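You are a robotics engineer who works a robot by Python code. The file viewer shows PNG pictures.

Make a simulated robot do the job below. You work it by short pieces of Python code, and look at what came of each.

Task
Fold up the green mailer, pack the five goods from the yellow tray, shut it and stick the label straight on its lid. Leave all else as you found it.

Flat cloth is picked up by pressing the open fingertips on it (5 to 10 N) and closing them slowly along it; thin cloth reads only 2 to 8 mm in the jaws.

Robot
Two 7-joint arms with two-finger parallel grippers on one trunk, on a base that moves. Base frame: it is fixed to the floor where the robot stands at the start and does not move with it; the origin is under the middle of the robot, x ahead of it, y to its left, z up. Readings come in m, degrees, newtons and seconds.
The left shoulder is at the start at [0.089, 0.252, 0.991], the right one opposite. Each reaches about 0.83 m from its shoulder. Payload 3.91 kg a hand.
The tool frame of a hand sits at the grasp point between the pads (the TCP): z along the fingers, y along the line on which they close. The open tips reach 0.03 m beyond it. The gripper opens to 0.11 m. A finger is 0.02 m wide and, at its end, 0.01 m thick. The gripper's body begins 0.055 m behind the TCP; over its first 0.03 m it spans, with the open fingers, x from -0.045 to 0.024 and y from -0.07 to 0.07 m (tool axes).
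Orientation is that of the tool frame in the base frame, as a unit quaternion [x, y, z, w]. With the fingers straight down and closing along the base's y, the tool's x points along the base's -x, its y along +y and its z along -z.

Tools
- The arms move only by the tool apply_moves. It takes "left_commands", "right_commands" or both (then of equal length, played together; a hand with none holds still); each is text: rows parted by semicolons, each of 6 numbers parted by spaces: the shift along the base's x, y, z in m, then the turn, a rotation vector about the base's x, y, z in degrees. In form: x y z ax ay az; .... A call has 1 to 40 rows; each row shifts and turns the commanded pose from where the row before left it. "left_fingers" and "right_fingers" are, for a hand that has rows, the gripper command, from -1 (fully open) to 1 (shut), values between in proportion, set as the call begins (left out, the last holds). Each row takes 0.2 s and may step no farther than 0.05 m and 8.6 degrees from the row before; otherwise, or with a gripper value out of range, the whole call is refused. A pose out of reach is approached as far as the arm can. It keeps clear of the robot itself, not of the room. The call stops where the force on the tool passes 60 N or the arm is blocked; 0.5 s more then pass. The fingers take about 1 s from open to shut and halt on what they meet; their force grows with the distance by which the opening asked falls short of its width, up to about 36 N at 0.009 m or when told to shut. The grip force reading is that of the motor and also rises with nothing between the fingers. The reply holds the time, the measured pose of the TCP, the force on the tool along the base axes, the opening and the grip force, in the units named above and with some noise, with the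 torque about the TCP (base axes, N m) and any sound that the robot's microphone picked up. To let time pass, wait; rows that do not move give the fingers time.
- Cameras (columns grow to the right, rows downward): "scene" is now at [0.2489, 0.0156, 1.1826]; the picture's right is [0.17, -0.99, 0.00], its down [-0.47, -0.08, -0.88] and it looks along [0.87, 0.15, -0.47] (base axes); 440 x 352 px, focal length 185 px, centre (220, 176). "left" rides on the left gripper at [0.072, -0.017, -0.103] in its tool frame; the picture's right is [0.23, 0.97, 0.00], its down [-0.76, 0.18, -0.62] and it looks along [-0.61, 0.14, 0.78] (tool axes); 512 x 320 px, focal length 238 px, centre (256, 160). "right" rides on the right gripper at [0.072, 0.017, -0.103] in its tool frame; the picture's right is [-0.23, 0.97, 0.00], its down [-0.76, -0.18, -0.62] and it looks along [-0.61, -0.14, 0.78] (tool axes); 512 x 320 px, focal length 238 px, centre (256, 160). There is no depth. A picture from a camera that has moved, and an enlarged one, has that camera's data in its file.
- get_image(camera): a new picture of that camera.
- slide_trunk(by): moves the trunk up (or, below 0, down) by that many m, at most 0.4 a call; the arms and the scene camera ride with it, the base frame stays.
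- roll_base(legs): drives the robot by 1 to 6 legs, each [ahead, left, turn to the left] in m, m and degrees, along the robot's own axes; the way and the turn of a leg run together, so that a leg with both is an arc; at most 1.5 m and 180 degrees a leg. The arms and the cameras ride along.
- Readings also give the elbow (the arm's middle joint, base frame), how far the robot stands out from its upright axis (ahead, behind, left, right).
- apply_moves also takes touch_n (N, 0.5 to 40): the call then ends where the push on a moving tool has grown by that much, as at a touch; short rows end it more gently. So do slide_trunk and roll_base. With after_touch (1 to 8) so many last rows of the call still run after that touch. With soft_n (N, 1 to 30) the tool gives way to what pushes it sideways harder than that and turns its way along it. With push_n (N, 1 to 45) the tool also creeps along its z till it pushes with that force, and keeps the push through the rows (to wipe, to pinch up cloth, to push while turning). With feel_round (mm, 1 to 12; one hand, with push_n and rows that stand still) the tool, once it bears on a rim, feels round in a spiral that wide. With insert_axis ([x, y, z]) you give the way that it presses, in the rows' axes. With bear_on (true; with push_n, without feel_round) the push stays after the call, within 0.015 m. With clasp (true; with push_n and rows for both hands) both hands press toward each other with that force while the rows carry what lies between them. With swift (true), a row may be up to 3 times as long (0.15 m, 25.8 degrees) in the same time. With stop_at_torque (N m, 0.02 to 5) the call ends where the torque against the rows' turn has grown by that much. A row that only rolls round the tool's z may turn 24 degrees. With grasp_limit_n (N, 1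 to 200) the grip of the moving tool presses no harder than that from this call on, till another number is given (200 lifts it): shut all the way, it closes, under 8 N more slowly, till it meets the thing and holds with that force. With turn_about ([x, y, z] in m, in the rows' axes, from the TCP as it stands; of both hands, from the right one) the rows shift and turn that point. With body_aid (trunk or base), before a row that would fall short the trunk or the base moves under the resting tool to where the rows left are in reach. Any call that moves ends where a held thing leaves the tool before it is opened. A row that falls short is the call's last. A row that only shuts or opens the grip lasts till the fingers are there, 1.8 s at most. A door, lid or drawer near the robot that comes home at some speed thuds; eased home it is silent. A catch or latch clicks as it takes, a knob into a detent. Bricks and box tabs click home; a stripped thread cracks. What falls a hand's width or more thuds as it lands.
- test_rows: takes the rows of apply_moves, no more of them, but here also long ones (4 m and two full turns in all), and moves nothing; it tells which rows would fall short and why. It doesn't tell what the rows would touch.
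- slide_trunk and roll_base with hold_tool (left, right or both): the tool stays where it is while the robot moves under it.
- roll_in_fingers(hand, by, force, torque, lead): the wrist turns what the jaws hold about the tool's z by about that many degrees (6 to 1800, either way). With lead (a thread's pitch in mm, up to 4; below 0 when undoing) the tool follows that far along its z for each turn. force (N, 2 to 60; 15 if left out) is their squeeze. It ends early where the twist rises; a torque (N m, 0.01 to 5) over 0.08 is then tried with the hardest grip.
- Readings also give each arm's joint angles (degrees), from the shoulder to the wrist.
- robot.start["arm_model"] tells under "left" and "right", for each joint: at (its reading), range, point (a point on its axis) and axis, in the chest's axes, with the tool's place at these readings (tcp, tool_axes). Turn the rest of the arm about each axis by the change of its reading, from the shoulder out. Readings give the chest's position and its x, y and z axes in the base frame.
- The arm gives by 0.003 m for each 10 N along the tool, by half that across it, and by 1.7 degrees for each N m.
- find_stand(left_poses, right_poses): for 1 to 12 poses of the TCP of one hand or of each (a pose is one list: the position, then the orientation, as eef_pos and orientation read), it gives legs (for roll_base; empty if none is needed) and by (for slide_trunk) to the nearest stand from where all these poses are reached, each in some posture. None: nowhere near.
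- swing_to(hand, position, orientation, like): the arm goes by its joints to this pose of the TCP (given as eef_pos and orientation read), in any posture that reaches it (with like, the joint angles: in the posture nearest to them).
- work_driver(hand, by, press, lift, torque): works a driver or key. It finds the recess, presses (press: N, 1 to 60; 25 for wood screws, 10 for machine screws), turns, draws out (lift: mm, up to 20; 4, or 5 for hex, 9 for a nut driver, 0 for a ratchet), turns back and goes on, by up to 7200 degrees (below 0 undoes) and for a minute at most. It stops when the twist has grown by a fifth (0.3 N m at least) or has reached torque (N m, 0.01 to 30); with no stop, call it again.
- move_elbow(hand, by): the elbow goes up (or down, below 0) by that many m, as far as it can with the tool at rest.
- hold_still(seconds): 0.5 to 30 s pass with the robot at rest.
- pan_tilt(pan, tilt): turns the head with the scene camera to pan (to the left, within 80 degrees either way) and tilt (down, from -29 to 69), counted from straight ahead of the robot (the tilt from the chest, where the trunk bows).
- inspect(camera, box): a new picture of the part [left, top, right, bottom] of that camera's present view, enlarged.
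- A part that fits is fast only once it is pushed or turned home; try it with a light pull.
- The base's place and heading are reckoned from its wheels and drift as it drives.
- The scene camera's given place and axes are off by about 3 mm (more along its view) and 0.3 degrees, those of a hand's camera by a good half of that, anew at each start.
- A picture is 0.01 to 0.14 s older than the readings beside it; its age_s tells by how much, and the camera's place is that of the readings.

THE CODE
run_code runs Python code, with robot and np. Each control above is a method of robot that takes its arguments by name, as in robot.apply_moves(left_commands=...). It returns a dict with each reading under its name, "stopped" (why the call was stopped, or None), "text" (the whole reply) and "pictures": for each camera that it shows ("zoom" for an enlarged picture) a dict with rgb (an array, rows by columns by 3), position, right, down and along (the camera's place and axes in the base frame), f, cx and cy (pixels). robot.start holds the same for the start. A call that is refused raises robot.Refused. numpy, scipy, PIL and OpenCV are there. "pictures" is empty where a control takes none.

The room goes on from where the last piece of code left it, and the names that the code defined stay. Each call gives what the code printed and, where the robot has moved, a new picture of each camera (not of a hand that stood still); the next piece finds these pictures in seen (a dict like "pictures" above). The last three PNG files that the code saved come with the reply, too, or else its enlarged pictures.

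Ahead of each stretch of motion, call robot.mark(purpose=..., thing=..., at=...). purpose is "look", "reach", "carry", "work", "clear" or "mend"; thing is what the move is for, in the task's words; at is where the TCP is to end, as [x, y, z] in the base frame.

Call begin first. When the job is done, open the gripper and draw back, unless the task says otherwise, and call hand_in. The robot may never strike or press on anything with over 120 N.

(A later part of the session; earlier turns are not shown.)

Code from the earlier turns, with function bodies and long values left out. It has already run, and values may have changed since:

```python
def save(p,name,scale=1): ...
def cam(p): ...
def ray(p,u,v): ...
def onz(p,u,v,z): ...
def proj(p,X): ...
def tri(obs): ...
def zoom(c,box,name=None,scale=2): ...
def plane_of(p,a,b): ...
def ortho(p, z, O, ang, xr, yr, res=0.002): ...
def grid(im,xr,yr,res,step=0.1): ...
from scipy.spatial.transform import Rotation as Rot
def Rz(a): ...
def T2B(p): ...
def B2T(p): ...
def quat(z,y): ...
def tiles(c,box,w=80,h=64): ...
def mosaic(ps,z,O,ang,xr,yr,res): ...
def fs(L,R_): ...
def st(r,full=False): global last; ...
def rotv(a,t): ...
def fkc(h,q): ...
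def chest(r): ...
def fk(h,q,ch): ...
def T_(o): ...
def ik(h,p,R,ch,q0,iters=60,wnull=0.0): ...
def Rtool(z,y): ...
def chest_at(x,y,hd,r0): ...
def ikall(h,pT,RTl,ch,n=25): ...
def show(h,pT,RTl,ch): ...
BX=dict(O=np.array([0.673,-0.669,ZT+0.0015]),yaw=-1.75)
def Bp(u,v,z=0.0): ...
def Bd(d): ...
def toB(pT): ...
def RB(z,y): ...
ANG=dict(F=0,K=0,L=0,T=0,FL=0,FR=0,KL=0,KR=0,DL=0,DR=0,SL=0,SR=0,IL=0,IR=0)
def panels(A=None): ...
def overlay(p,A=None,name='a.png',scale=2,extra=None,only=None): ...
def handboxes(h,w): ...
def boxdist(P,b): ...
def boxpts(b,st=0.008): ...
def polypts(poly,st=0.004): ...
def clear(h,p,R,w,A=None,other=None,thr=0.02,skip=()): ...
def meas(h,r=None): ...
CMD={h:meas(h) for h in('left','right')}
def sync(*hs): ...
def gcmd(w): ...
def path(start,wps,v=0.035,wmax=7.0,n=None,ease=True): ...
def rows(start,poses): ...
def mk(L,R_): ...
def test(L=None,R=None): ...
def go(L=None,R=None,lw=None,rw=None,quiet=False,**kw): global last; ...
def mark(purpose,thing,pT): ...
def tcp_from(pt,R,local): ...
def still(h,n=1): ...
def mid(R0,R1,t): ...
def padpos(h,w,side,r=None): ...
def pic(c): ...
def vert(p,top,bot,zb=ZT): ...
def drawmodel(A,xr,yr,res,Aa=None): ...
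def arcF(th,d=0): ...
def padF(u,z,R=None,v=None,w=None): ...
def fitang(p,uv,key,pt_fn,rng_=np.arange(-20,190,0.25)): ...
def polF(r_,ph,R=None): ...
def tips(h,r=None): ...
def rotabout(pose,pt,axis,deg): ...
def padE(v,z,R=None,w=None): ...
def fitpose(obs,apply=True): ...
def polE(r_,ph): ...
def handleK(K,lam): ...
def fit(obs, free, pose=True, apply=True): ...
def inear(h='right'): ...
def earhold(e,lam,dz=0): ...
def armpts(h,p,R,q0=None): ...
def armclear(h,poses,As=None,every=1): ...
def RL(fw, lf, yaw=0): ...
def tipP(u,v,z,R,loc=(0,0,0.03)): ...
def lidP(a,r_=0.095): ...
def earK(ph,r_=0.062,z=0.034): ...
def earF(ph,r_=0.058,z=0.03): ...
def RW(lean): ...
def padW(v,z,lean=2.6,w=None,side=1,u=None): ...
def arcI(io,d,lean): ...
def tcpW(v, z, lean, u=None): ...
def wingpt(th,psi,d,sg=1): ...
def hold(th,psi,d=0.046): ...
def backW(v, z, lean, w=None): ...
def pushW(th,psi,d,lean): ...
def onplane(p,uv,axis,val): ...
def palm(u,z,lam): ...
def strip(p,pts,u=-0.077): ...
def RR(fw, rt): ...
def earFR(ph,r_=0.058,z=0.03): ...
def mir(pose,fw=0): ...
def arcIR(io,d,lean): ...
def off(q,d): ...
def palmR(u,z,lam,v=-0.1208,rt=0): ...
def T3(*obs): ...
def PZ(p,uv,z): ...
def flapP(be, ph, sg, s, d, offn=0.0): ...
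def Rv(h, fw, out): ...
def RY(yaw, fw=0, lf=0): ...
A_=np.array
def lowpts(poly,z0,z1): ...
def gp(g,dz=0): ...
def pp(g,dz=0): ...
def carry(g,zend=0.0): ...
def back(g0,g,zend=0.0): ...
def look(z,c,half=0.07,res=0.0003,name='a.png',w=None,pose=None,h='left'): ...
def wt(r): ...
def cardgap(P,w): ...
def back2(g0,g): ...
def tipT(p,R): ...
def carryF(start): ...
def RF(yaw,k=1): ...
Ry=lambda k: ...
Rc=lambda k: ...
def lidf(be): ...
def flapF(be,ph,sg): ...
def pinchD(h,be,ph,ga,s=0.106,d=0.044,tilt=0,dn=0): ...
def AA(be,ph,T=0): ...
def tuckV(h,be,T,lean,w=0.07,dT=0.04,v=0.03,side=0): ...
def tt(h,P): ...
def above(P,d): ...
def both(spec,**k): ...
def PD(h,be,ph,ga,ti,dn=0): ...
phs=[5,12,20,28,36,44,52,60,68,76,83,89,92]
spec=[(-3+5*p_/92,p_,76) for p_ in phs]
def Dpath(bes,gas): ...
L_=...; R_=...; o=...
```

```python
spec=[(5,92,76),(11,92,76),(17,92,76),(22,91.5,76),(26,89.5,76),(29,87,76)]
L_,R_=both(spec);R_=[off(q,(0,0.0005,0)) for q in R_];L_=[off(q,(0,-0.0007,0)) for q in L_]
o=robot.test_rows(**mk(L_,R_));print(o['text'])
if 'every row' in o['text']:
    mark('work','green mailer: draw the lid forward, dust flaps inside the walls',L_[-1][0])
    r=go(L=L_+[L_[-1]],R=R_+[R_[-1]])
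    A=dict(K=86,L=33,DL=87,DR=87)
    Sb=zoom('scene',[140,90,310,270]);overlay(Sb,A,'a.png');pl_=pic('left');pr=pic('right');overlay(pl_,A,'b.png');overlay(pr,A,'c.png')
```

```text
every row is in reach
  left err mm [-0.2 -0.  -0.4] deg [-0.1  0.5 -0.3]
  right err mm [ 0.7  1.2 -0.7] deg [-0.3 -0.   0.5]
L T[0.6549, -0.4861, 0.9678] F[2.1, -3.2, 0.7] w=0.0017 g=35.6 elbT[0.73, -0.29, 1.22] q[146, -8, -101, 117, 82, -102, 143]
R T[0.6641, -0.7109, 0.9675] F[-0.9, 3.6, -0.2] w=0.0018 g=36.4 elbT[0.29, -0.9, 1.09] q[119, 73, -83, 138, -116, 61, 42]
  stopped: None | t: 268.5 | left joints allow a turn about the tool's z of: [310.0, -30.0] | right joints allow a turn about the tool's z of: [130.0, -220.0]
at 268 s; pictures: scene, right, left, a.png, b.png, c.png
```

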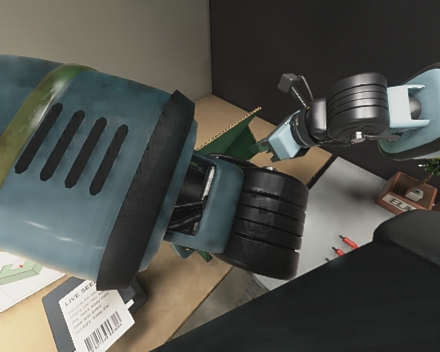

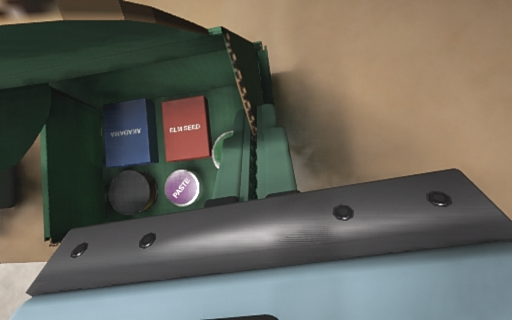

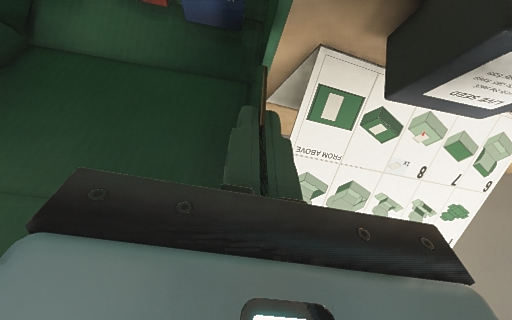

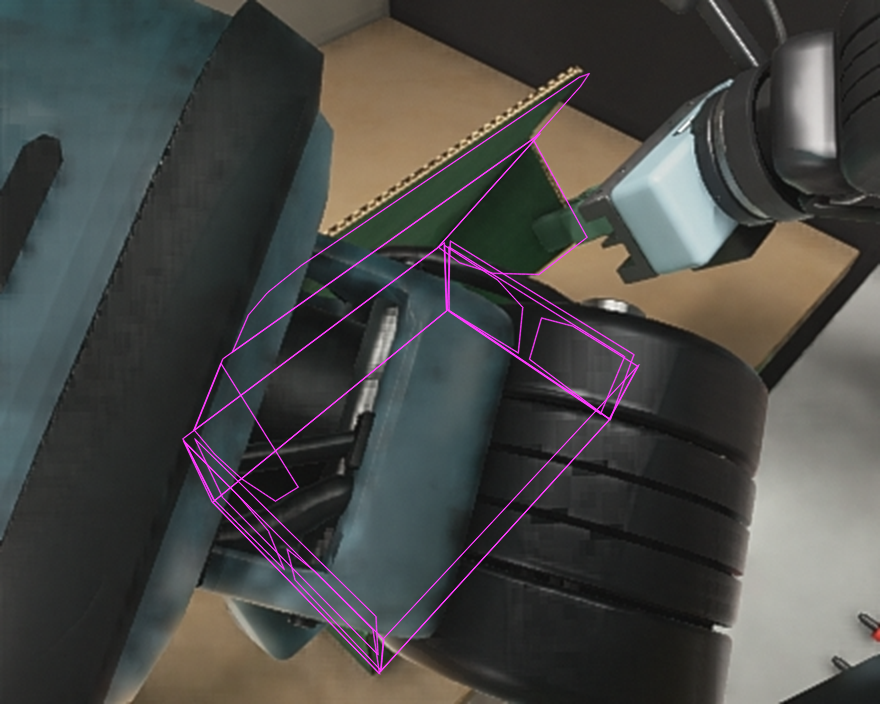

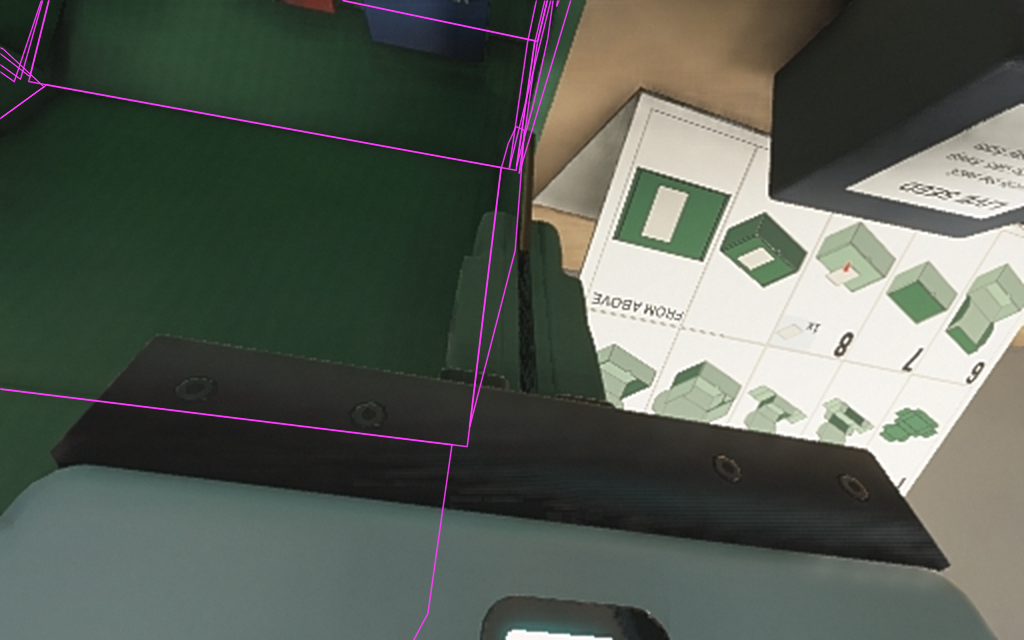

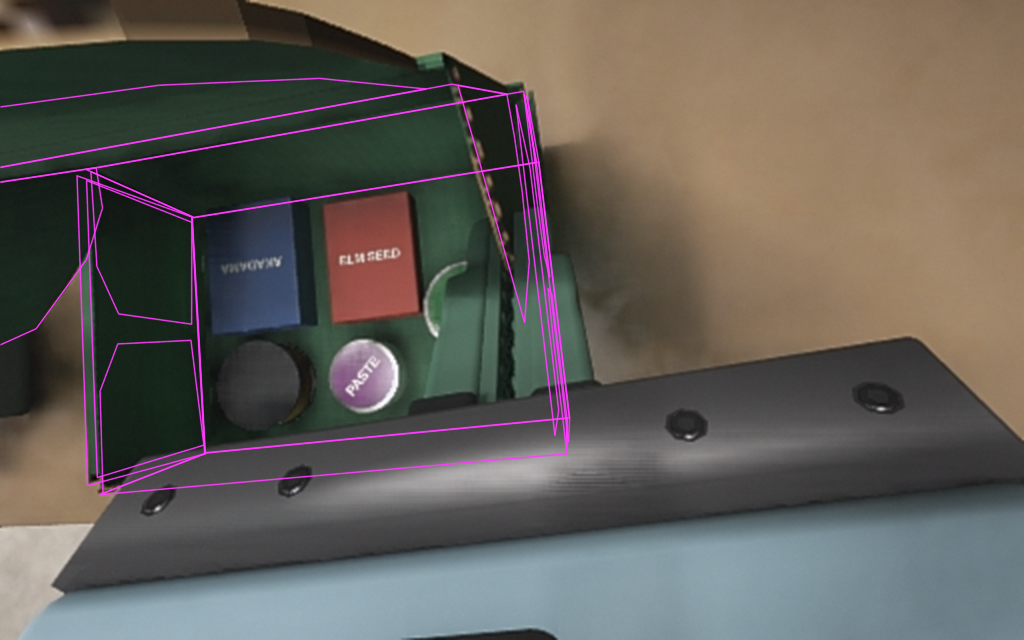

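```python
ANG.update(K=86,L=33,DL=87,DR=87,T=-4)
vT=0.035
def TV(be,T,lean,dT): return tuckV('left',be,T,lean,w=0.07,dT=dT,v=vT)
V0=TV(29,-4,0,0.050);V1=TV(31,12,0,0.051)
p,R=CMD['left'];H_,es_,n_=lidf(29)
Rq=RY(BX['yaw']-30,30)
W=[(p+Bd(es_*0.022+A_([0,0.001,0])),R,0.018),(p+Bd(es_*0.043+A_([0,0.006,0])),mid(R,V0[1],0.03),0.022),(Bp(-0.04,0.165,0.232),mid(R,V0[1],0.22),0.03),(Bp(-0.01,0.19,0.29),mid(R,V0[1],0.6)),(Bp(0.03,0.13,0.315),mid(R,V0[1],0.93)),(V0[0]+Bd((0.004,0.012,0.024)),V0[1],0.03),(V0[0]+Bd((0.002,0,0.008)),V0[1],0.015)]
PL=[(p,R)]+path((p,R),W,v=0.04,wmax=7.3)
othR=(*meas('right'),0.003)
for i,q in enumerate(PL): print(i,np.round(toB(q[0]),3),clear('left',*q,0.022 if i<6 else 0.07,other=othR,thr=0.022))
print(max(np.degrees(Rot.from_matrix(PL[i+1][1]@PL[i][1].T).magnitude()) for i in range(len(PL)-1)))
test(L=PL+[V1]);armclear('left',PL+[V1],every=3)
```

```text
0 [-0.025  0.113  0.168] DL/f+ 10
1 [-0.032  0.113  0.18 ] DL/f+ 11
2 [-0.04   0.115  0.193] DL/f- 10
3 [-0.046  0.12   0.207] DL/f- 16
4 [-0.045  0.134  0.217] DL/f- 22
5 [-0.042  0.153  0.225] 
6 [-0.04   0.166  0.234] 
7 [-0.036  0.174  0.244] 
8 [-0.031  0.18   0.256] 
9 [-0.025  0.185  0.269] 
10 [-0.018  0.189  0.28 ] 
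11 [-0.011  0.19   0.289] 
12 [-0.003  0.186  0.297] 
13 [0.007 0.176 0.304] 
14 [0.017 0.161 0.31 ] 
15 [0.025 0.143 0.314] 
16 [0.031 0.126 0.315] T/f- 21
17 [0.035 0.1   0.314] T/f- 16
18 [0.038 0.071 0.312] T/f- 15
19 [0.039 0.05  0.309] T/f- 15
20 [0.039 0.04  0.303] T/f- 12
21 [0.037 0.035 0.292] T/f- 6
7.022072638271044
TEST 23 0 left hand would fall short: row 3, 4, 5, 6, 7, 8, 9, 10, 11, 21 (row 3: the arm would meet the robot's body; short by 0.008 m and 0.0 degrees; another posture of the arm reaches the last pose; with body_aid the robot looks for a place from which the rows are in reach)
   arm 0 e0 elb [ 0.73 -0.29  1.22] [ 146   -8 -101  117   82 -102  143] {}
   arm 3 e0 elb [ 0.72 -0.28  1.24] [ 149   -7  -94  118   88 -104  139] {}
   arm 6 e0 elb [ 0.76 -0.21  1.25] [ 149    6  -87  128   91 -101  121] {}
   arm 9 e0 elb [ 0.78 -0.16  1.24] [147  16 -80 128  98 -99  93] {}
   arm 12 e0 elb [ 0.79 -0.13  1.22] [ 144   21  -75  120  105 -101   64] {}
   arm 15 e0 elb [ 0.79 -0.17  1.21] [ 141   15  -74  102  108 -105   36] {}
   arm 18 e0 elb [ 0.77 -0.24  1.2 ] [ 140    3  -76   81  106 -107   20] {}
   arm 21 e0 elb [ 0.76 -0.27  1.19] [ 138   -3  -78   73  104 -106   15] {}
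   arm 22 e0 elb [ 0.76 -0.27  1.18] [ 137   -3  -78   77  104 -104   19] {}
at 268 s; pictures: scene
```

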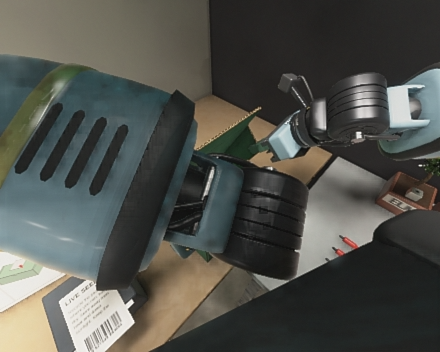

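```python
vT=0.06
V0=TV(29,-4,0,0.050);V1=TV(31,12,0,0.051)
wr=p-R[:,2]*0.24
def sw(a,d=(0,0,0)): return off(rotabout((p,R),wr,Bd((0,1,0)),a),d)
print(np.round(toB(sw(8)[0]),3),np.round(Rz(BX['yaw']).T@sw(8)[1][:,2],2))
Q8=sw(8.5)
W=[(*sw(4.5),0.018),(*sw(8.5,(0,0.003,0)),0.02),(Q8[0]+Bd((0.012,0.055,0.012)),mid(Q8[1],V0[1],0.1),0.03),(Bp(0.0,0.195,0.215),mid(Q8[1],V0[1],0.45)),(Bp(0.035,0.175,0.285),mid(Q8[1],V0[1],0.85)),(V0[0]+Bd((0.008,0.045,0.02)),V0[1],0.03),(V0[0]+Bd((0.003,0,0.008)),V0[1],0.02)]
PL=[(p,R)]+path((p,R),W,v=0.04,wmax=7.3)
for i,q in enumerate(PL): print(i,np.round(toB(q[0]),3),clear('left',*q,0.022 if i<6 else 0.07,other=othR,thr=0.022))
print(max(np.degrees(Rot.from_matrix(PL[i+1][1]@PL[i][1].T).magnitude()) for i in range(len(PL)-1)))
TS_=[(36,30,-3,.052),(44,45,-3,.052),(50,60,1,.052),(54,75,10,.052),(57,90,14,.05),(60,102,13.3,.047),(65,103,14.6,.043),(71,101,17,.039)]
test(L=PL+[V1]+[TV(*a) for a in TS_]);armclear('left',PL+[V1],every=3)
```

```text
[-0.051  0.113  0.147] [ 0.57 -0.01 -0.82]
0 [-0.025  0.113  0.168] DL/f+ 10
1 [-0.035  0.113  0.159] DL/f+ 9
2 [-0.049  0.114  0.149] DL/f+ 11
3 [-0.052  0.123  0.147] DL/f- 11
4 [-0.046  0.152  0.152] DL/F- 14
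5 [-0.039  0.17   0.16 ] 
6 [-0.032  0.179  0.169] DL/f- 17
7 [-0.023  0.186  0.18 ] 
8 [-0.014  0.192  0.193] 
9 [-0.005  0.195  0.207] 
10 [0.003 0.195 0.22 ] 
11 [0.01  0.193 0.234] 
12 [0.017 0.19  0.249] 
13 [0.024 0.186 0.263] 
14 [0.03  0.181 0.275] 
15 [0.035 0.175 0.285] 
16 [0.039 0.157 0.294] 
17 [0.043 0.128 0.301] T/f- 20
18 [0.043 0.104 0.304] T/f- 16
19 [0.043 0.087 0.303] T/f- 15
20 [0.041 0.072 0.299] T/f- 12
21 [0.038 0.06  0.292] T/f- 7
6.9918045234677155
TEST 31 0 every row is in reach
   arm 0 e0 elb [ 0.73 -0.29  1.22] [ 146   -8 -101  117   82 -102  143] {}
   arm 3 e0 elb [ 0.74 -0.28  1.2 ] [142  -6 -99 119  85 -99 143] {}
   arm 6 e0 elb [ 0.78 -0.21  1.21] [144   8 -95 132  86 -95 128] {}
   arm 9 e0 elb [ 0.79 -0.14  1.21] [144  20 -89 131  93 -92  97] {}
   arm 12 e0 elb [ 0.8  -0.11  1.21] [143  25 -83 122 102 -93  65] {}
   arm 15 e0 elb [ 0.8  -0.13  1.21] [142  22 -80 110 110 -99  38] {}
   arm 18 e0 elb [ 0.78 -0.2   1.21] [ 142    9  -79   88  111 -104   18] {}
   arm 21 e0 elb [ 0.77 -0.24  1.21] [ 141    2  -81   79  109 -103   16] {}
   arm 22 e0 elb [ 0.77 -0.24  1.2 ] [ 140    2  -82   84  109 -100   21] {}
at 268 s; pictures: scene
```

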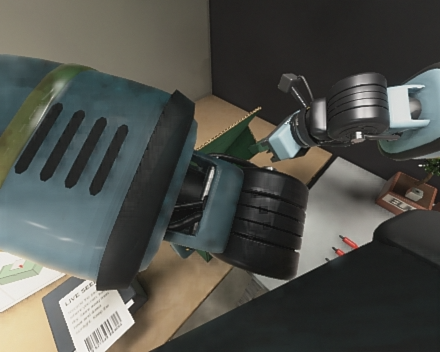

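```python
mark('clear','green mailer: left dust flap',PL[5][0])
r=go(L=PL[:6],lw=0.022,quiet=True)
mark('reach','green mailer: tuck flap',V0[0])
r=go(L=PL[6:],lw=0.07)
Sb=zoom('scene',[140,70,310,270]);overlay(Sb,None,'a.png');pl_=pic('left');pr=pic('right');overlay(pl_,None,'b.png');overlay(pr,None,'c.png')
```

```text
left err mm [ -81.6  111.5 -132.9] deg [-22.5 -24.3  73.9]
L T[0.6391, -0.4251, 0.9589] F[0.6, -0.9, -0.2] w=0.0697 g=0.0 elbT[0.77, -0.23, 1.21] q[143, 4, -97, 131, 85, -96, 136]
R T[0.6645, -0.7133, 0.9692] F[0.2, -0.6, 1.1] w=0.0018 g=36.2 elbT[0.28, -0.9, 1.09] q[118, 73, -83, 137, -116, 61, 42]
  stopped: None | t: 271.2 | left hand out of reach, approached as far as the arm can: row 1 (row 1: the arm would meet the robot's body; short by 0.012 m and 6.0 degrees) | left joints allow a turn about the tool's z of: [300.0, -40.0]
at 271 s; pictures: scene, left, a.png, b.png, c.png
```

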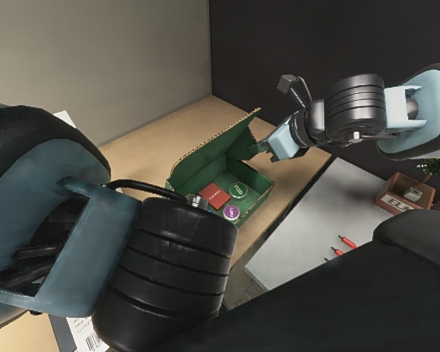

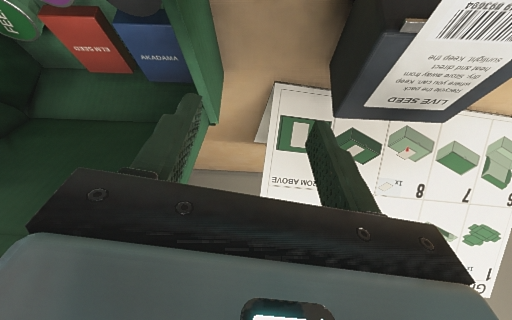

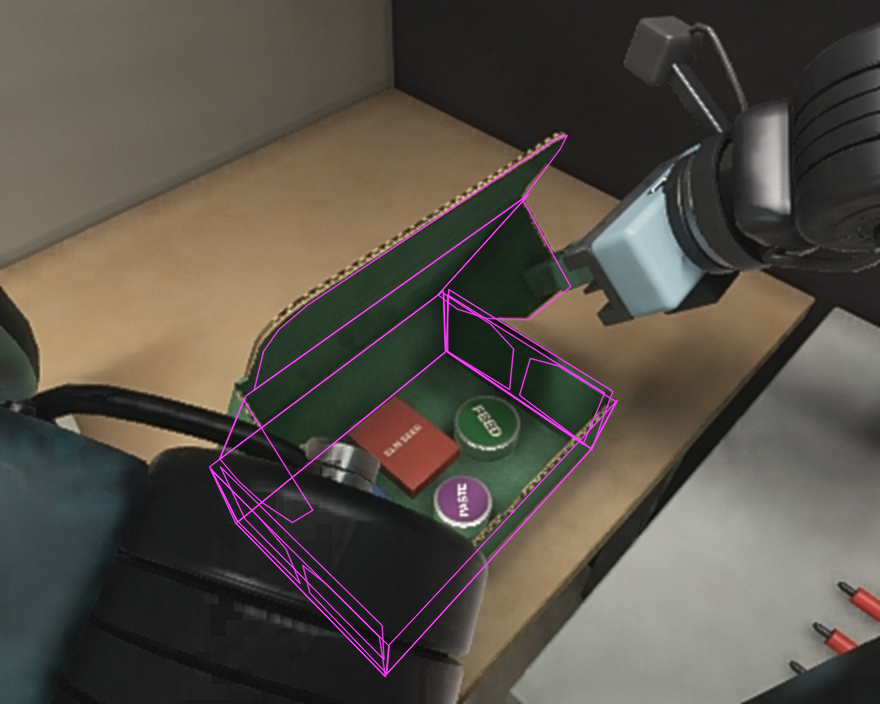

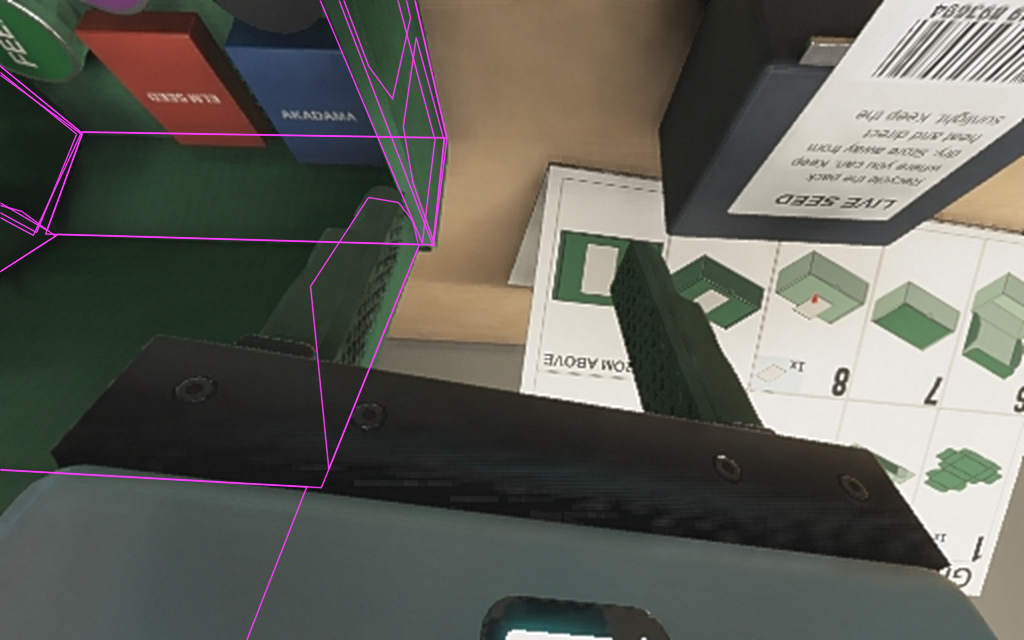

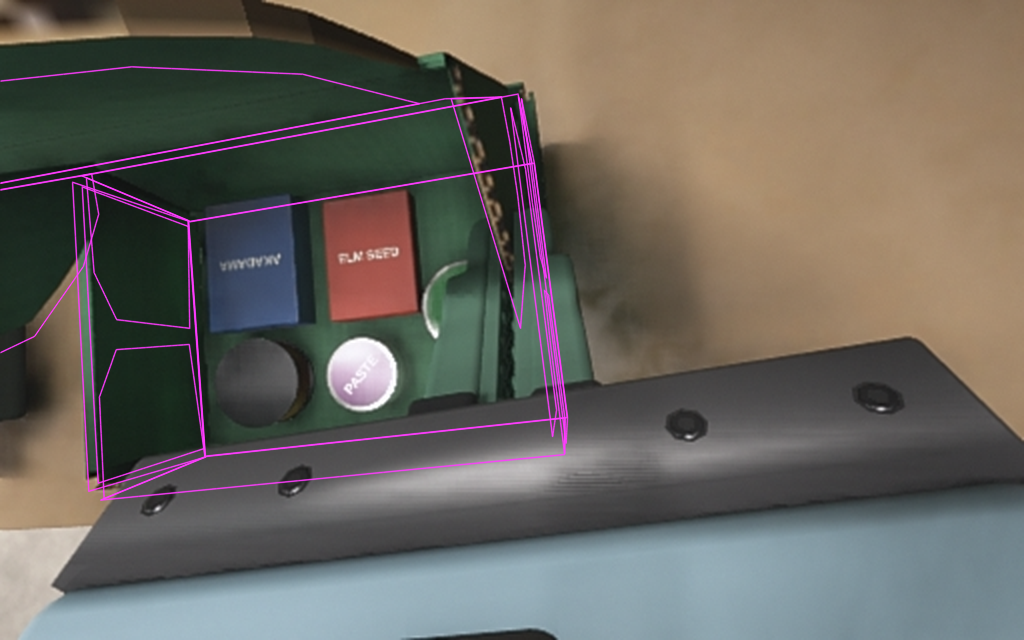

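```python
sync('left');p,R=CMD['left']
Ra=RY(BX['yaw']-12,20,2)
W=[(Bp(-0.018,0.192,0.163),Ra),(Bp(0.015,0.20,0.21),mid(Ra,V0[1],0.4)),(Bp(0.04,0.175,0.283),mid(Ra,V0[1],0.83)),(V0[0]+Bd((0.008,0.045,0.02)),V0[1],0.03),(V0[0]+Bd((0.003,0,0.008)),V0[1],0.02)]
PL=path((p,R),W,v=0.04,wmax=7.3)
for i,q in enumerate(PL): print(i,np.round(toB(q[0]),3),np.round(q[0]-q[1][:,2]*0.2,3),clear('left',*q,0.07,other=othR,thr=0.022))
print(np.round(p-R[:,2]*0.2,3))
test(L=PL+[V1]+[TV(*a) for a in TS_])
```

```text
0 [-0.028  0.184  0.16 ] [ 0.564 -0.402  1.14 ] DL/F- 19
1 [-0.019  0.192  0.163] [ 0.59  -0.389  1.15 ] 
2 [-0.012  0.194  0.167] [ 0.604 -0.384  1.156] 
3 [-0.005  0.197  0.174] [ 0.616 -0.38   1.165] 
4 [0.002 0.198 0.184] [ 0.628 -0.377  1.176] 
5 [0.008 0.2   0.196] [ 0.64  -0.375  1.189] 
6 [0.014 0.2   0.208] [ 0.652 -0.375  1.203] 
7 [0.02  0.199 0.221] [ 0.665 -0.376  1.217] 
8 [0.026 0.196 0.237] [ 0.677 -0.381  1.234] 
9 [0.031 0.191 0.254] [ 0.689 -0.389  1.252] 
10 [0.036 0.184 0.269] [ 0.699 -0.399  1.268] 
11 [0.04  0.176 0.282] [ 0.708 -0.41   1.281] 
12 [0.042 0.159 0.292] [ 0.715 -0.431  1.292] 
13 [0.043 0.13  0.3  ] [ 0.72  -0.463  1.3  ] T/f- 21
14 [0.043 0.105 0.304] [ 0.724 -0.492  1.304] T/f- 16
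15 [0.042 0.087 0.303] [ 0.724 -0.509  1.303] T/f- 15
16 [0.041 0.072 0.299] [ 0.723 -0.524  1.299] T/f- 12
17 [0.038 0.06  0.292] [ 0.721 -0.537  1.292] T/f- 7
[ 0.537 -0.416  1.131]
TEST 27 0 every row is in reach
at 271 s; pictures: scene
```

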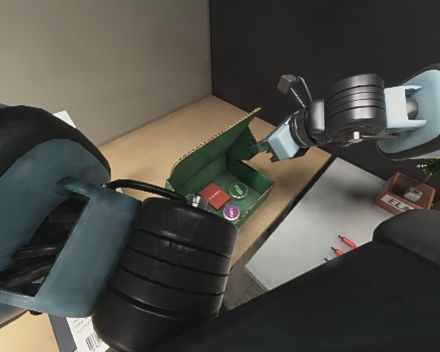

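```python
mark('reach','green mailer: tuck flap',V0[0])
r=go(L=PL)
Sb=zoom('scene',[140,70,310,270]);overlay(Sb,None,'a.png');pl_=pic('left');pr=pic('right');overlay(pl_,None,'b.png')
```

```text
left err mm [ 1.5 -1.5  0.4] deg [-0.1 -0.3 -0.3]
L T[0.7223, -0.5381, 1.0922] F[-0.4, 0.2, 0.4] w=0.0697 g=0.1 elbT[0.76, -0.24, 1.21] q[143, 2, -84, 79, 110, -101, 15]
R T[0.6646, -0.7134, 0.969] F[0.7, -0.5, 0.3] w=0.0018 g=36.4 elbT[0.29, -0.9, 1.08] q[119, 73, -83, 137, -116, 61, 42]
  stopped: None | t: 275.2 | left joints allow a turn about the tool's z of: [190.0, -170.0]
at 275 s; pictures: scene, left, a.png, b.png
```

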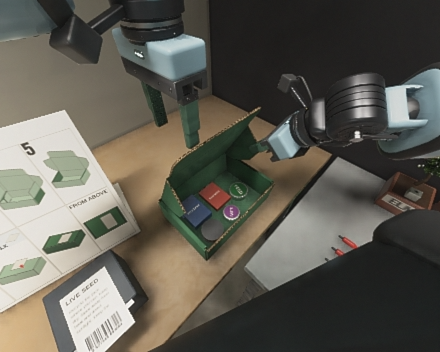

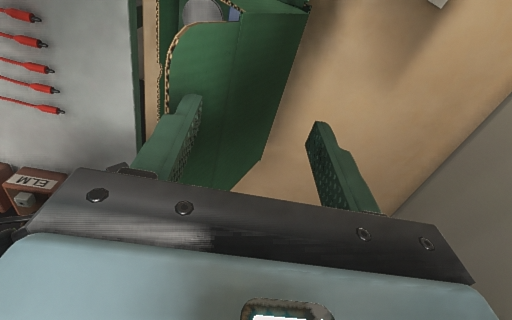

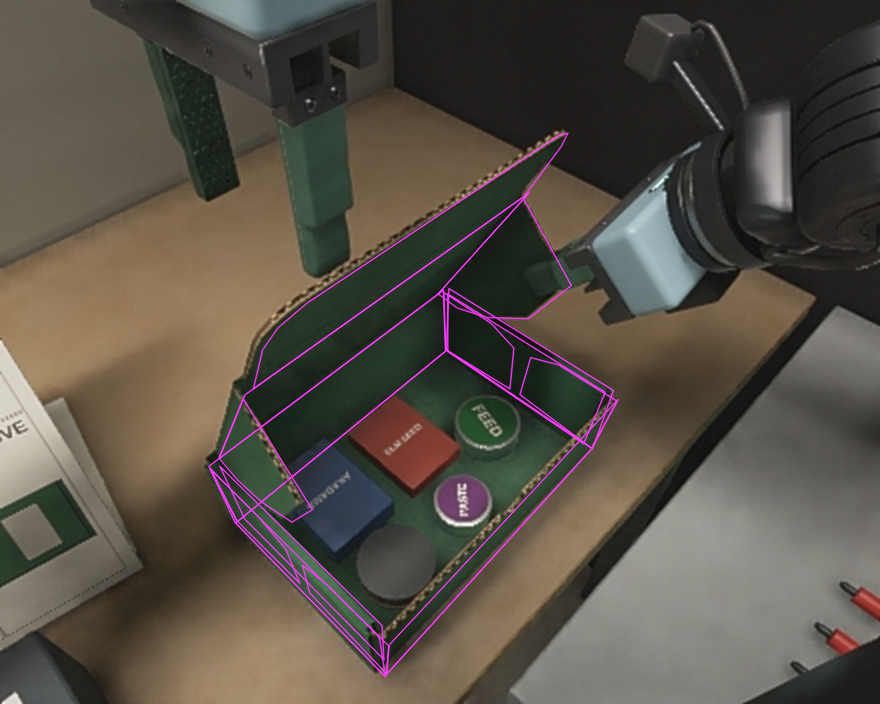

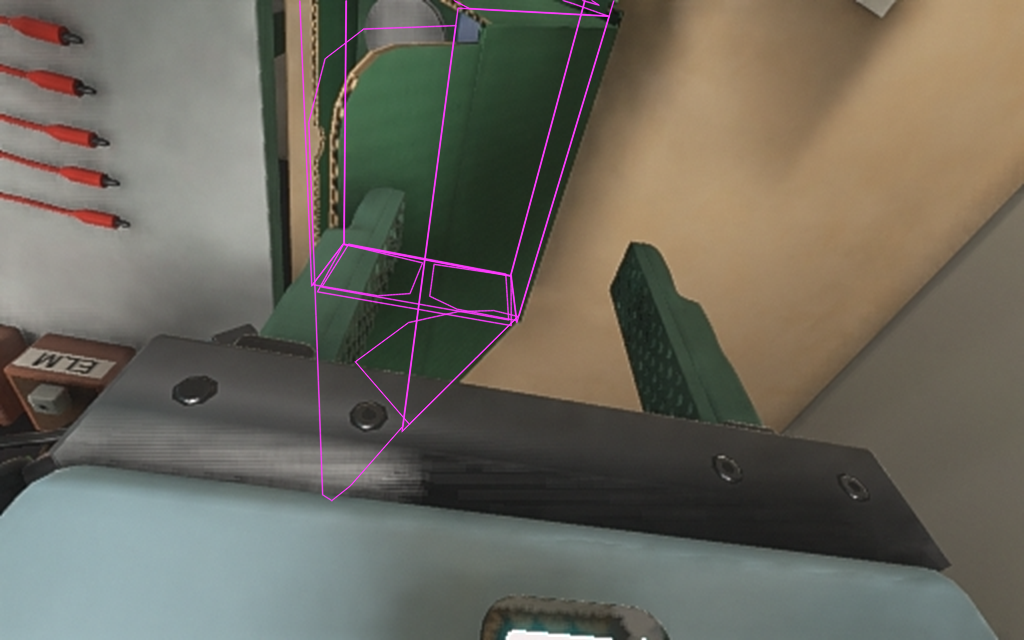

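```python
fit([(Sb,(524/2,196/2),('L',1)),(Sb,(238/2,381/2),('L',2)),(Sb,(299/2,502/2),('DL',4)),(Sb,(571/2,287/2),('DR',4)),(Sb,(377/2,638/2),('F',2)),(Sb,(613/2,396/2),('F',1)),(Sb,(381/2,672/2),(-0.0805,0.1235,0.0)),(Sb,(208/2,458/2),('K',2)),
     (pl_,(478/2,44/2),('T',7)),(pl_,(388/2,46/2),('T',6)),(pl_,(620/2,14/2),('K',2)),(pl_,(521/2,320/2),('K',1))],['K','L','T','F','DL','DR'])
overlay(Sb,None,'a.png');overlay(pl_,None,'b.png')
Pn=panels();print(np.round([toB(x) for x in Pn['L']],4));print(np.round([toB(x) for x in Pn['T']],4)[[3,4]])
pT,RT_=meas('left');print('front tip',np.round(toB(pT+RT_@A_([0,-0.04,0.025])),4))
```

```text
pose [ 0.6862 -0.5998  1.0175] {'K': 83.3, 'L': 35.7, 'T': -3.2, 'F': 88.4, 'DL': 84.0, 'DR': 87.9} res mm [ 2.2 -3.8  0.8  1.8  0.5  0.7 -2.  -2.2  1.1 -2.1  0.6  0.4 -1.8  2.7
 -0.5 -0.8 -0.8 -1.9  0.3 -0.8  2.3 -1.9 -1.8  5.2]
[[ 0.0886 -0.111   0.0745]
 [ 0.0134 -0.111   0.21  ]
 [ 0.0134  0.111   0.21  ]
 [ 0.0886  0.111   0.0745]]
[[-0.0158 -0.086   0.2703]
 [-0.0158  0.086   0.2703]]
front tip [-0.0028  0.0605  0.267 ]
at 275 s; pictures: a.png, b.png
```

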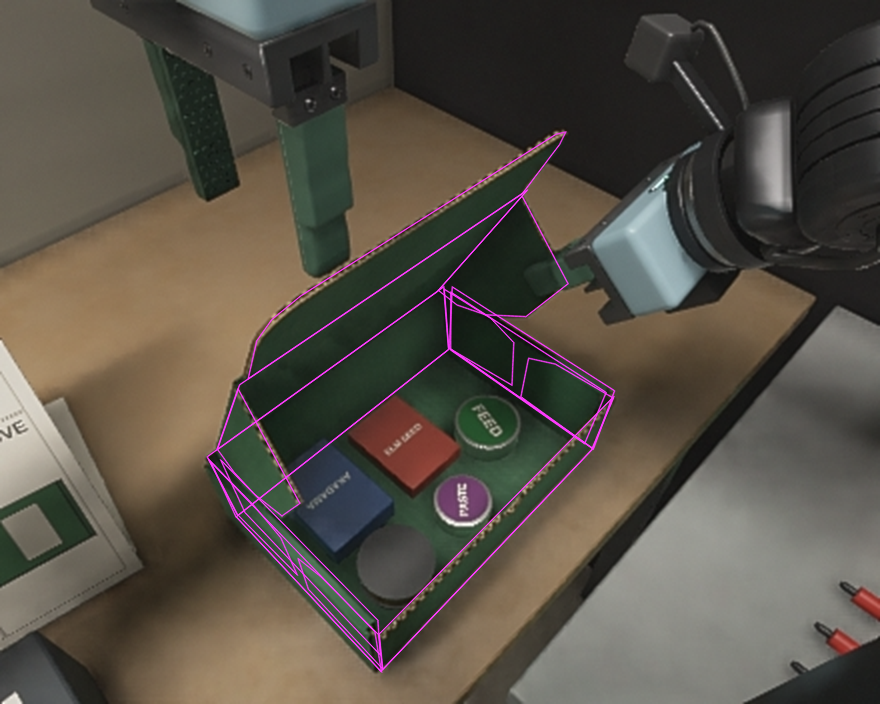

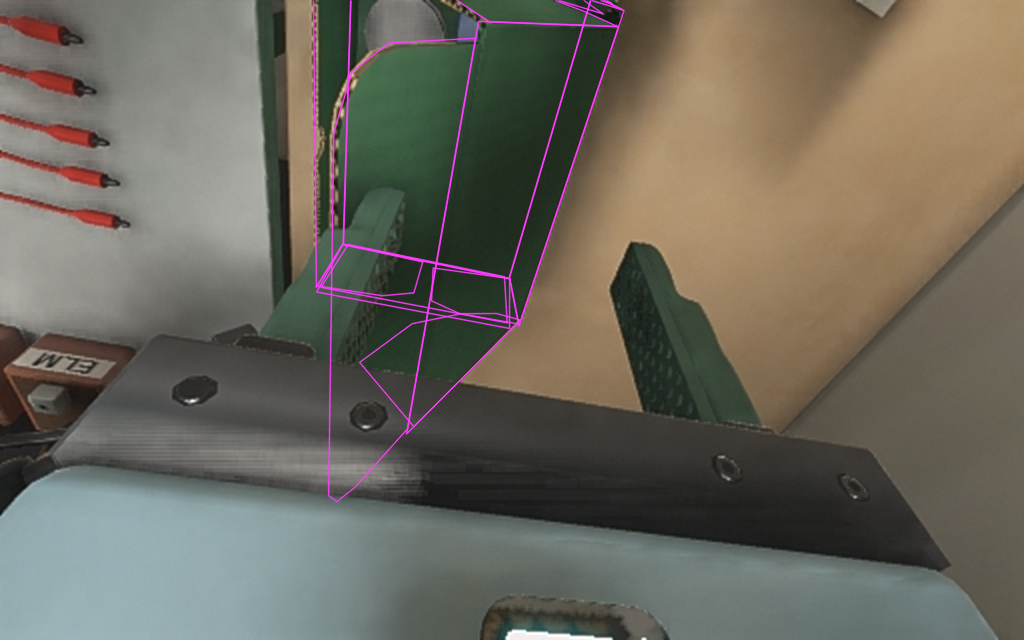

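```python
HU_L=0.0886
def AA(be,ph,T=0): return dict(K=83.3,L=be+6.7,DL=ph,DR=ph,T=T)
V0=TV(29,-3,0,0.052);V1=TV(30,8,0,0.051)
sync('right');p,R=CMD['right'];wr=p-R[:,2]*0.24
Q8=sw(8.5);Rb0=RR(-6,6)
BR=tipP(0.1015,0.022,0.042,RR(-8,0))
W=[(*sw(4.5),0.018),(*sw(8.5,(0,-0.003,0)),0.02),(Q8[0]+Bd((0.014,-0.06,0.008)),mid(Q8[1],Rb0,0.15),0.03),(Bp(0.04,-0.195,0.16),mid(Q8[1],Rb0,0.6)),(Bp(0.12,-0.165,0.135),Rb0)]
PR=[(p,R)]+path((p,R),W,v=0.04,wmax=7.3)
n=len(PR);print(n)
st_=[(30,8,0,.051)]*(n-5)+[(32,17,-1,.051),(35,27,-2,.052),(39,36,-3,.052),(42,42,-3,.052),(44,45,-3,.052)]
PL=[TV(*a) for a in st_]
for i,q in enumerate(PR): print(i,np.round(toB(q[0]),3),clear('right',*q,0.022,A=AA(st_[i][0],87,st_[i][1]),other=(*PL[i],0.07),thr=0.022))
PR2=path(PR[-1],[(BR[0]+Bd((0.02,-0.07,0.02)),RR(-8,2)),(BR[0]+Bd((0.012,-0.005,0.003)),BR[1],0.03),(*BR,0.01)],v=0.04)
st2=[(44+6*k,45+15*k,-3+4*k,.052) for k in np.linspace(0.15,1,len(PR2))];PL2=[TV(*a) for a in st2]
for i,q in enumerate(PR2): print(i,np.round(toB(q[0]),3),clear('right',*q,0.11,A=AA(st2[i][0],87,st2[i][1]),other=(*PL2[i],0.07),thr=0.022))
test(L=[V0,V1]+PL+PL2,R=[(p,R)]*2+PR+PR2);armclear('right',PR+PR2,every=3)
```

```text
11
0 [-0.024 -0.113  0.169] DR/f+ 10
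1 [-0.034 -0.113  0.16 ] T/cam 20, DR/f+ 9
2 [-0.048 -0.114  0.149] T/cam 15, DR/f+ 11
3 [-0.05  -0.127  0.148] T/cam 19, DR/f- 10
4 [-0.043 -0.16   0.153] DR/F- 20
5 [-0.03  -0.179  0.156] 
6 [-0.    -0.189  0.159] 
7 [ 0.033 -0.195  0.16 ] 
8 [ 0.063 -0.192  0.157] 
9 [ 0.091 -0.181  0.148] 
10 [ 0.12  -0.165  0.135] 
0 [ 0.123 -0.134  0.122] 
1 [ 0.124 -0.103  0.11 ] 
2 [ 0.125 -0.071  0.099] 
3 [ 0.126 -0.04   0.089] 
4 [ 0.123 -0.007  0.081] 
5 [0.119 0.015 0.076] K/f+ 19, L/f- 20
6 [0.113 0.02  0.073] K/f- 14, L/f- 15
7 [0.106 0.022 0.072] K/f- 7, L/F- 7, DL/F- 20
TEST 21 21 every row is in reach
   arm 0 e0 elb [ 0.29 -0.9   1.09] [ 119   73  -83  137 -115   61   42] {}
   arm 3 e0 elb [ 0.28 -0.9   1.09] [ 120   74  -84  135 -106   67   36] {}
   arm 6 e0 elb [ 0.34 -0.9   1.1 ] [123  63 -84 110 -90  80  21] {}
   arm 9 e0 elb [ 0.48 -0.84  1.11] [125  38 -88  74 -83  95  13] {}
   arm 12 e0 elb [ 0.54 -0.79  1.09] [122  24 -90  67 -83  96  20] {'L': 34, 'T': 2, 'DR': 39}
   arm 15 e0 elb [ 0.57 -0.75  1.08] [120  17 -92  74 -85  94  33] {'L': 6, 'T': -48, 'DR': 17}
   arm 18 e0 elb [ 0.57 -0.75  1.08] [120  16 -93  80 -85  93  40] {'L': -1, 'T': -50, 'DR': 20}
at 275 s; pictures: scene
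```

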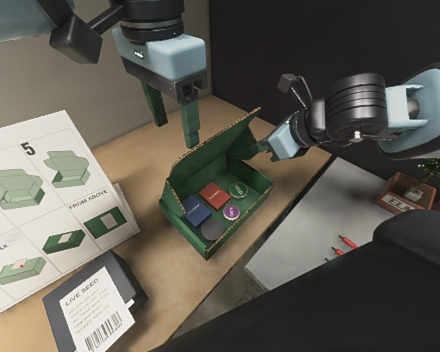

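```python
vT=0.042
V0=TV(29,-3,0,0.052);V1=TV(30,8,0,0.051);PL=[TV(*a) for a in st_]
Rb0=RR(-4,14);BR=tipP(0.1015,-0.006,0.042,RR(-7,20))
W=[(*sw(4.5),0.018),(*sw(8.5,(0,-0.003,0)),0.02),(Q8[0]+Bd((0.014,-0.06,0.008)),mid(Q8[1],Rb0,0.15),0.03),(Bp(0.04,-0.195,0.16),mid(Q8[1],Rb0,0.6)),(Bp(0.12,-0.175,0.135),Rb0)]
PR=[(p,R)]+path((p,R),W,v=0.04,wmax=7.3);print(len(PR),len(PL))
PR2=path(PR[-1],[(BR[0]+Bd((0.02,-0.06,0.02)),RR(-7,18)),(BR[0]+Bd((0.012,-0.005,0.003)),BR[1],0.03),(*BR,0.01)],v=0.04)
st2=[(44+6*k,45+15*k,-3+4*k,.052) for k in np.linspace(0.15,1,len(PR2))];PL2=[TV(*a) for a in st2]
for i,q in enumerate(PR): print(i,clear('right',*q,0.022,A=AA(st_[i][0],87,st_[i][1]),other=(*PL[i],0.07),thr=0.022),end=';')
for i,q in enumerate(PR2): print(i,np.round(toB(q[0]),3),clear('right',*q,0.11,A=AA(st2[i][0],87,st2[i][1]),other=(*PL2[i],0.07),thr=0.022))
test(L=[V0,V1]+PL+PL2+[TV(*a) for a in TS_[3:]],R=[(p,R)]*2+PR+PR2);armclear('right',PR+PR2,As=[AA(a[0],87,a[1]) for a in st_+st2],every=2)
q,e,pts=armpts('right',*BR,[120,16,-93,80,-85,93,40]);seg=np.linspace(pts[3],pts[5],20)
for a in [st2[-1]]+TS_[3:]:
    P_=TV(*a);print(a[:2],'forearm to left hand',round(min(boxdist((seg-P_[0])@P_[1],b).min() for b in handboxes('left',0.07).values())-0.06,3),end='; ')
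```

```text
11 11
0 DR/f+ 10;1 T/cam 20, DR/f+ 9;2 T/cam 15, DR/f+ 11;3 T/cam 20, DR/f- 10;4 DR/F- 21;5 ;6 ;7 ;8 ;9 ;10 ;0 [ 0.123 -0.145  0.12 ] 
1 [ 0.124 -0.114  0.105] 
2 [ 0.125 -0.083  0.092] 
3 [ 0.123 -0.05   0.082] 
4 [ 0.119 -0.024  0.074] K/f+ 20, L/f- 20
5 [ 0.113 -0.018  0.071] K/f+ 14, L/f- 14, table/f+ 19.9
6 [ 0.105 -0.016  0.07 ] base/f+ 22, K/f+ 7, L/f- 7, DR/rail 18, table/f+ 18.7
TEST 25 20 every row is in reach
   arm 0 e0 elb [ 0.29 -0.9   1.09] [ 119   73  -83  137 -115   61   42] {}
   arm 2 e0 elb [ 0.28 -0.9   1.09] [ 119   74  -84  138 -111   65   40] {}
   arm 4 e0 elb [ 0.27 -0.9   1.09] [120  75 -84 128 -99  68  28] {}
   arm 6 e0 elb [ 0.34 -0.9   1.1 ] [123  64 -84 109 -88  78  19] {}
   arm 8 e0 elb [ 0.43 -0.87  1.1 ] [124  48 -85  84 -80  88  12] {}
   arm 10 e0 elb [ 0.51 -0.81  1.1 ] [123  30 -88  57 -76  97   5] {}
   arm 12 e0 elb [ 0.53 -0.8   1.08] [119  27 -88  63 -75  93  13] {}
   arm 14 e0 elb [ 0.54 -0.79  1.07] [117  24 -88  68 -74  89  21] {'L': 34, 'T': 36, 'DR': 37}
   arm 16 e0 elb [ 0.53 -0.79  1.06] [115  25 -88  74 -74  86  26] {'L': 23, 'T': 25, 'DR': 27}
   arm 17 e0 elb [ 0.53 -0.8   1.06] [115  26 -88  77 -74  86  27] {'L': 24, 'T': 25, 'DR': 27}
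(np.float64(50.0), np.float64(60.0)) forearm to left hand 0.055; (54, 75) forearm to left hand 0.061; (57, 90) forearm to left hand 0.062; (60, 102) forearm to left hand 0.06; (65, 103) forearm to left hand 0.062; (71, 101) forearm to left hand 0.066;
at 275 s; pictures: scene
```

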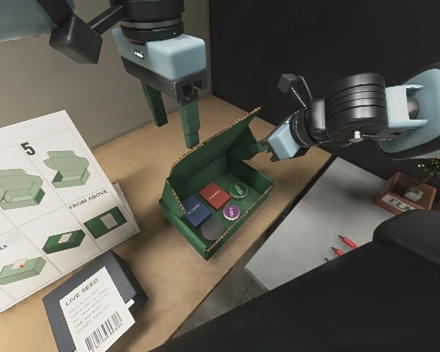

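```python
mark('work','green mailer: fold the tuck flap',PL[-1][0])
r=go(L=[off(V0,(0.001,0.004,0.002)),TV(29.3,2,0,0.0515),V1])
if not 'out of reach' in r['text']:
    r=go(L=PL[:6],R=PR[:6],rw=0.022)
    Sb=zoom('scene',[140,70,310,270]);overlay(Sb,AA(30,85,8),'a.png');pl_=pic('left');overlay(pl_,AA(30,85,8),'b.png')
```

```text
left err mm [ 1.6 -0.5  1. ] deg [-0.1 -0.1 -0.1]
L T[0.7126, -0.5579, 1.0798] F[2.6, 2.3, 2.5] w=0.0693 g=0.2 elbT[0.76, -0.26, 1.21] q[142, -1, -84, 77, 109, -100, 14]
R T[0.664, -0.7127, 0.9675] F[-1.2, -0.5, -0.2] w=0.0018 g=35.7 elbT[0.28, -0.9, 1.09] q[118, 73, -83, 137, -116, 61, 42]
  stopped: None | t: 276.2 | left joints allow a turn about the tool's z of: [190.0, -170.0]
  left err mm [1.6 0.2 0.1] deg [-0.2 -0.1 -0.3]
  right err mm [ 1.4  0.9 -0.8] deg [0.3 0.  0.1]
L T[0.7126, -0.5571, 1.0789] F[1.0, -0.7, 1.2] w=0.0695 g=0.1 elbT[0.76, -0.26, 1.21] q[142, -1, -84, 77, 109, -100, 15]
R T[0.661, -0.7783, 0.9554] F[-0.7, 1.3, -0.1] w=0.0218 g=0.1 elbT[0.29, -0.9, 1.09] q[120, 72, -82, 120, -93, 72, 22]
  stopped: None | t: 278.1 | left joints allow a turn about the tool's z of: [190.0, -170.0] | right joints allow a turn about the tool's z of: [150.0, -190.0]
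at 278 s; pictures: scene, right, left, a.png, b.png
```

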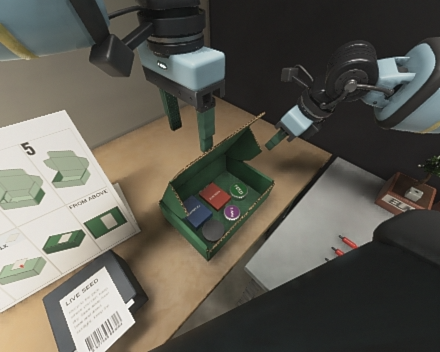

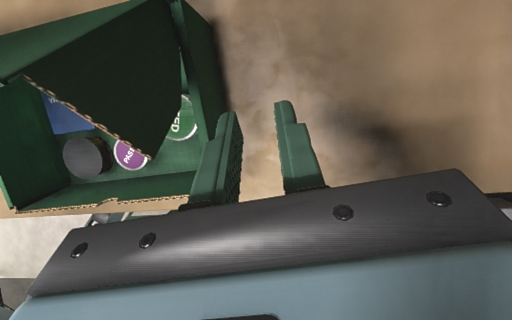

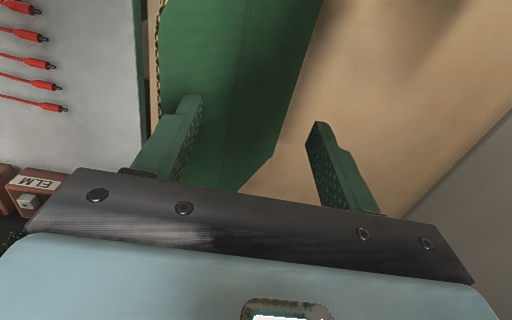

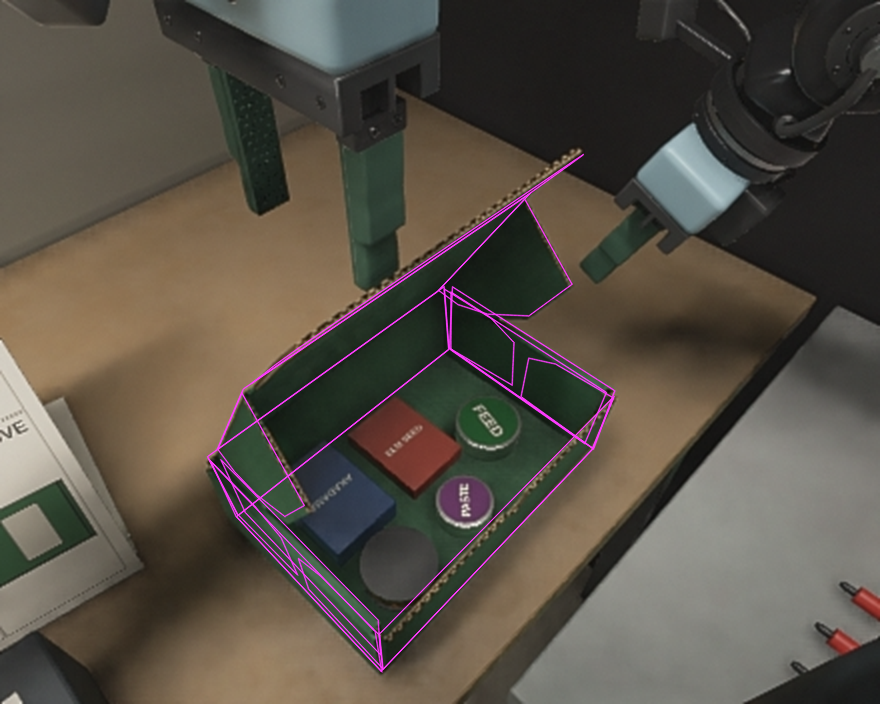

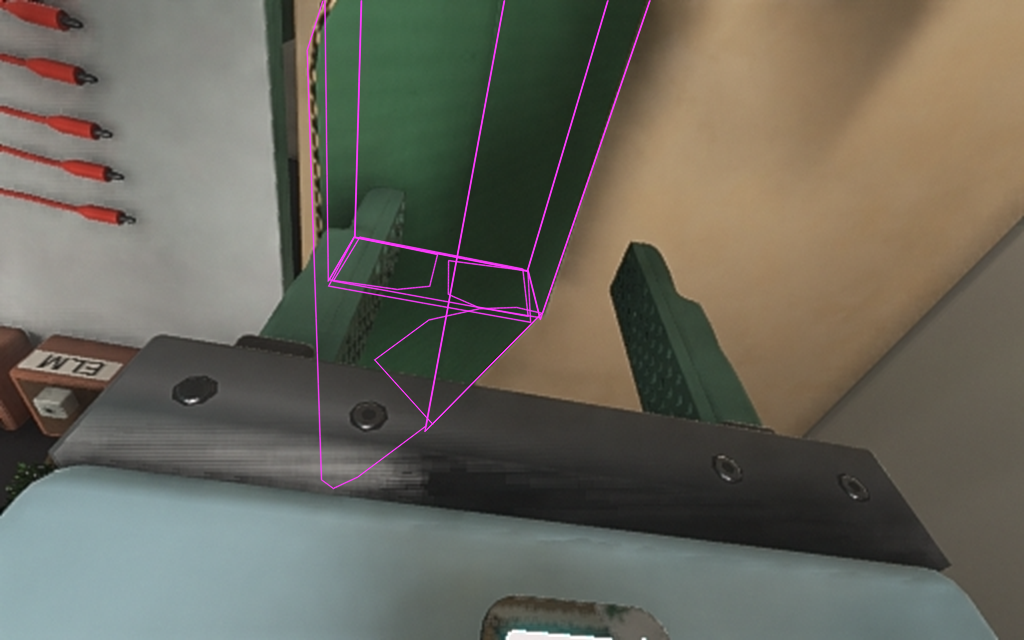

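```python
r=go(L=PL[6:]+[PL[-1]],R=PR[6:]+[PR[-1]])
Sb=zoom('scene',[140,70,310,270]);overlay(Sb,AA(44,87,45),'a.png');pl_=pic('left');overlay(pl_,AA(44,87,45),'b.png');pr=pic('right');overlay(pr,AA(44,87,45),'c.png')
```

```text
left err mm [-0.5 -1.5  0.8] deg [-0.   0.  -0.2]
  right err mm [-1.7 -0.7 -2.1] deg [ 0.1  0.1 -0.2]
L T[0.6553, -0.5599, 1.0183] F[0.4, -0.8, 1.1] w=0.0696 g=0.0 elbT[0.76, -0.27, 1.18] q[137, -3, -86, 87, 109, -92, 24]
R T[0.8077, -0.7734, 0.9329] F[0.1, 0.2, 0.4] w=0.0218 g=0.0 elbT[0.51, -0.81, 1.1] q[122, 30, -87, 57, -77, 97, 6]
  stopped: None | t: 279.7 | left joints allow a turn about the tool's z of: [200.0, -160.0] | right joints allow a turn about the tool's z of: [170.0, -170.0]
at 280 s; pictures: scene, right, left, a.png, b.png, c.png
```

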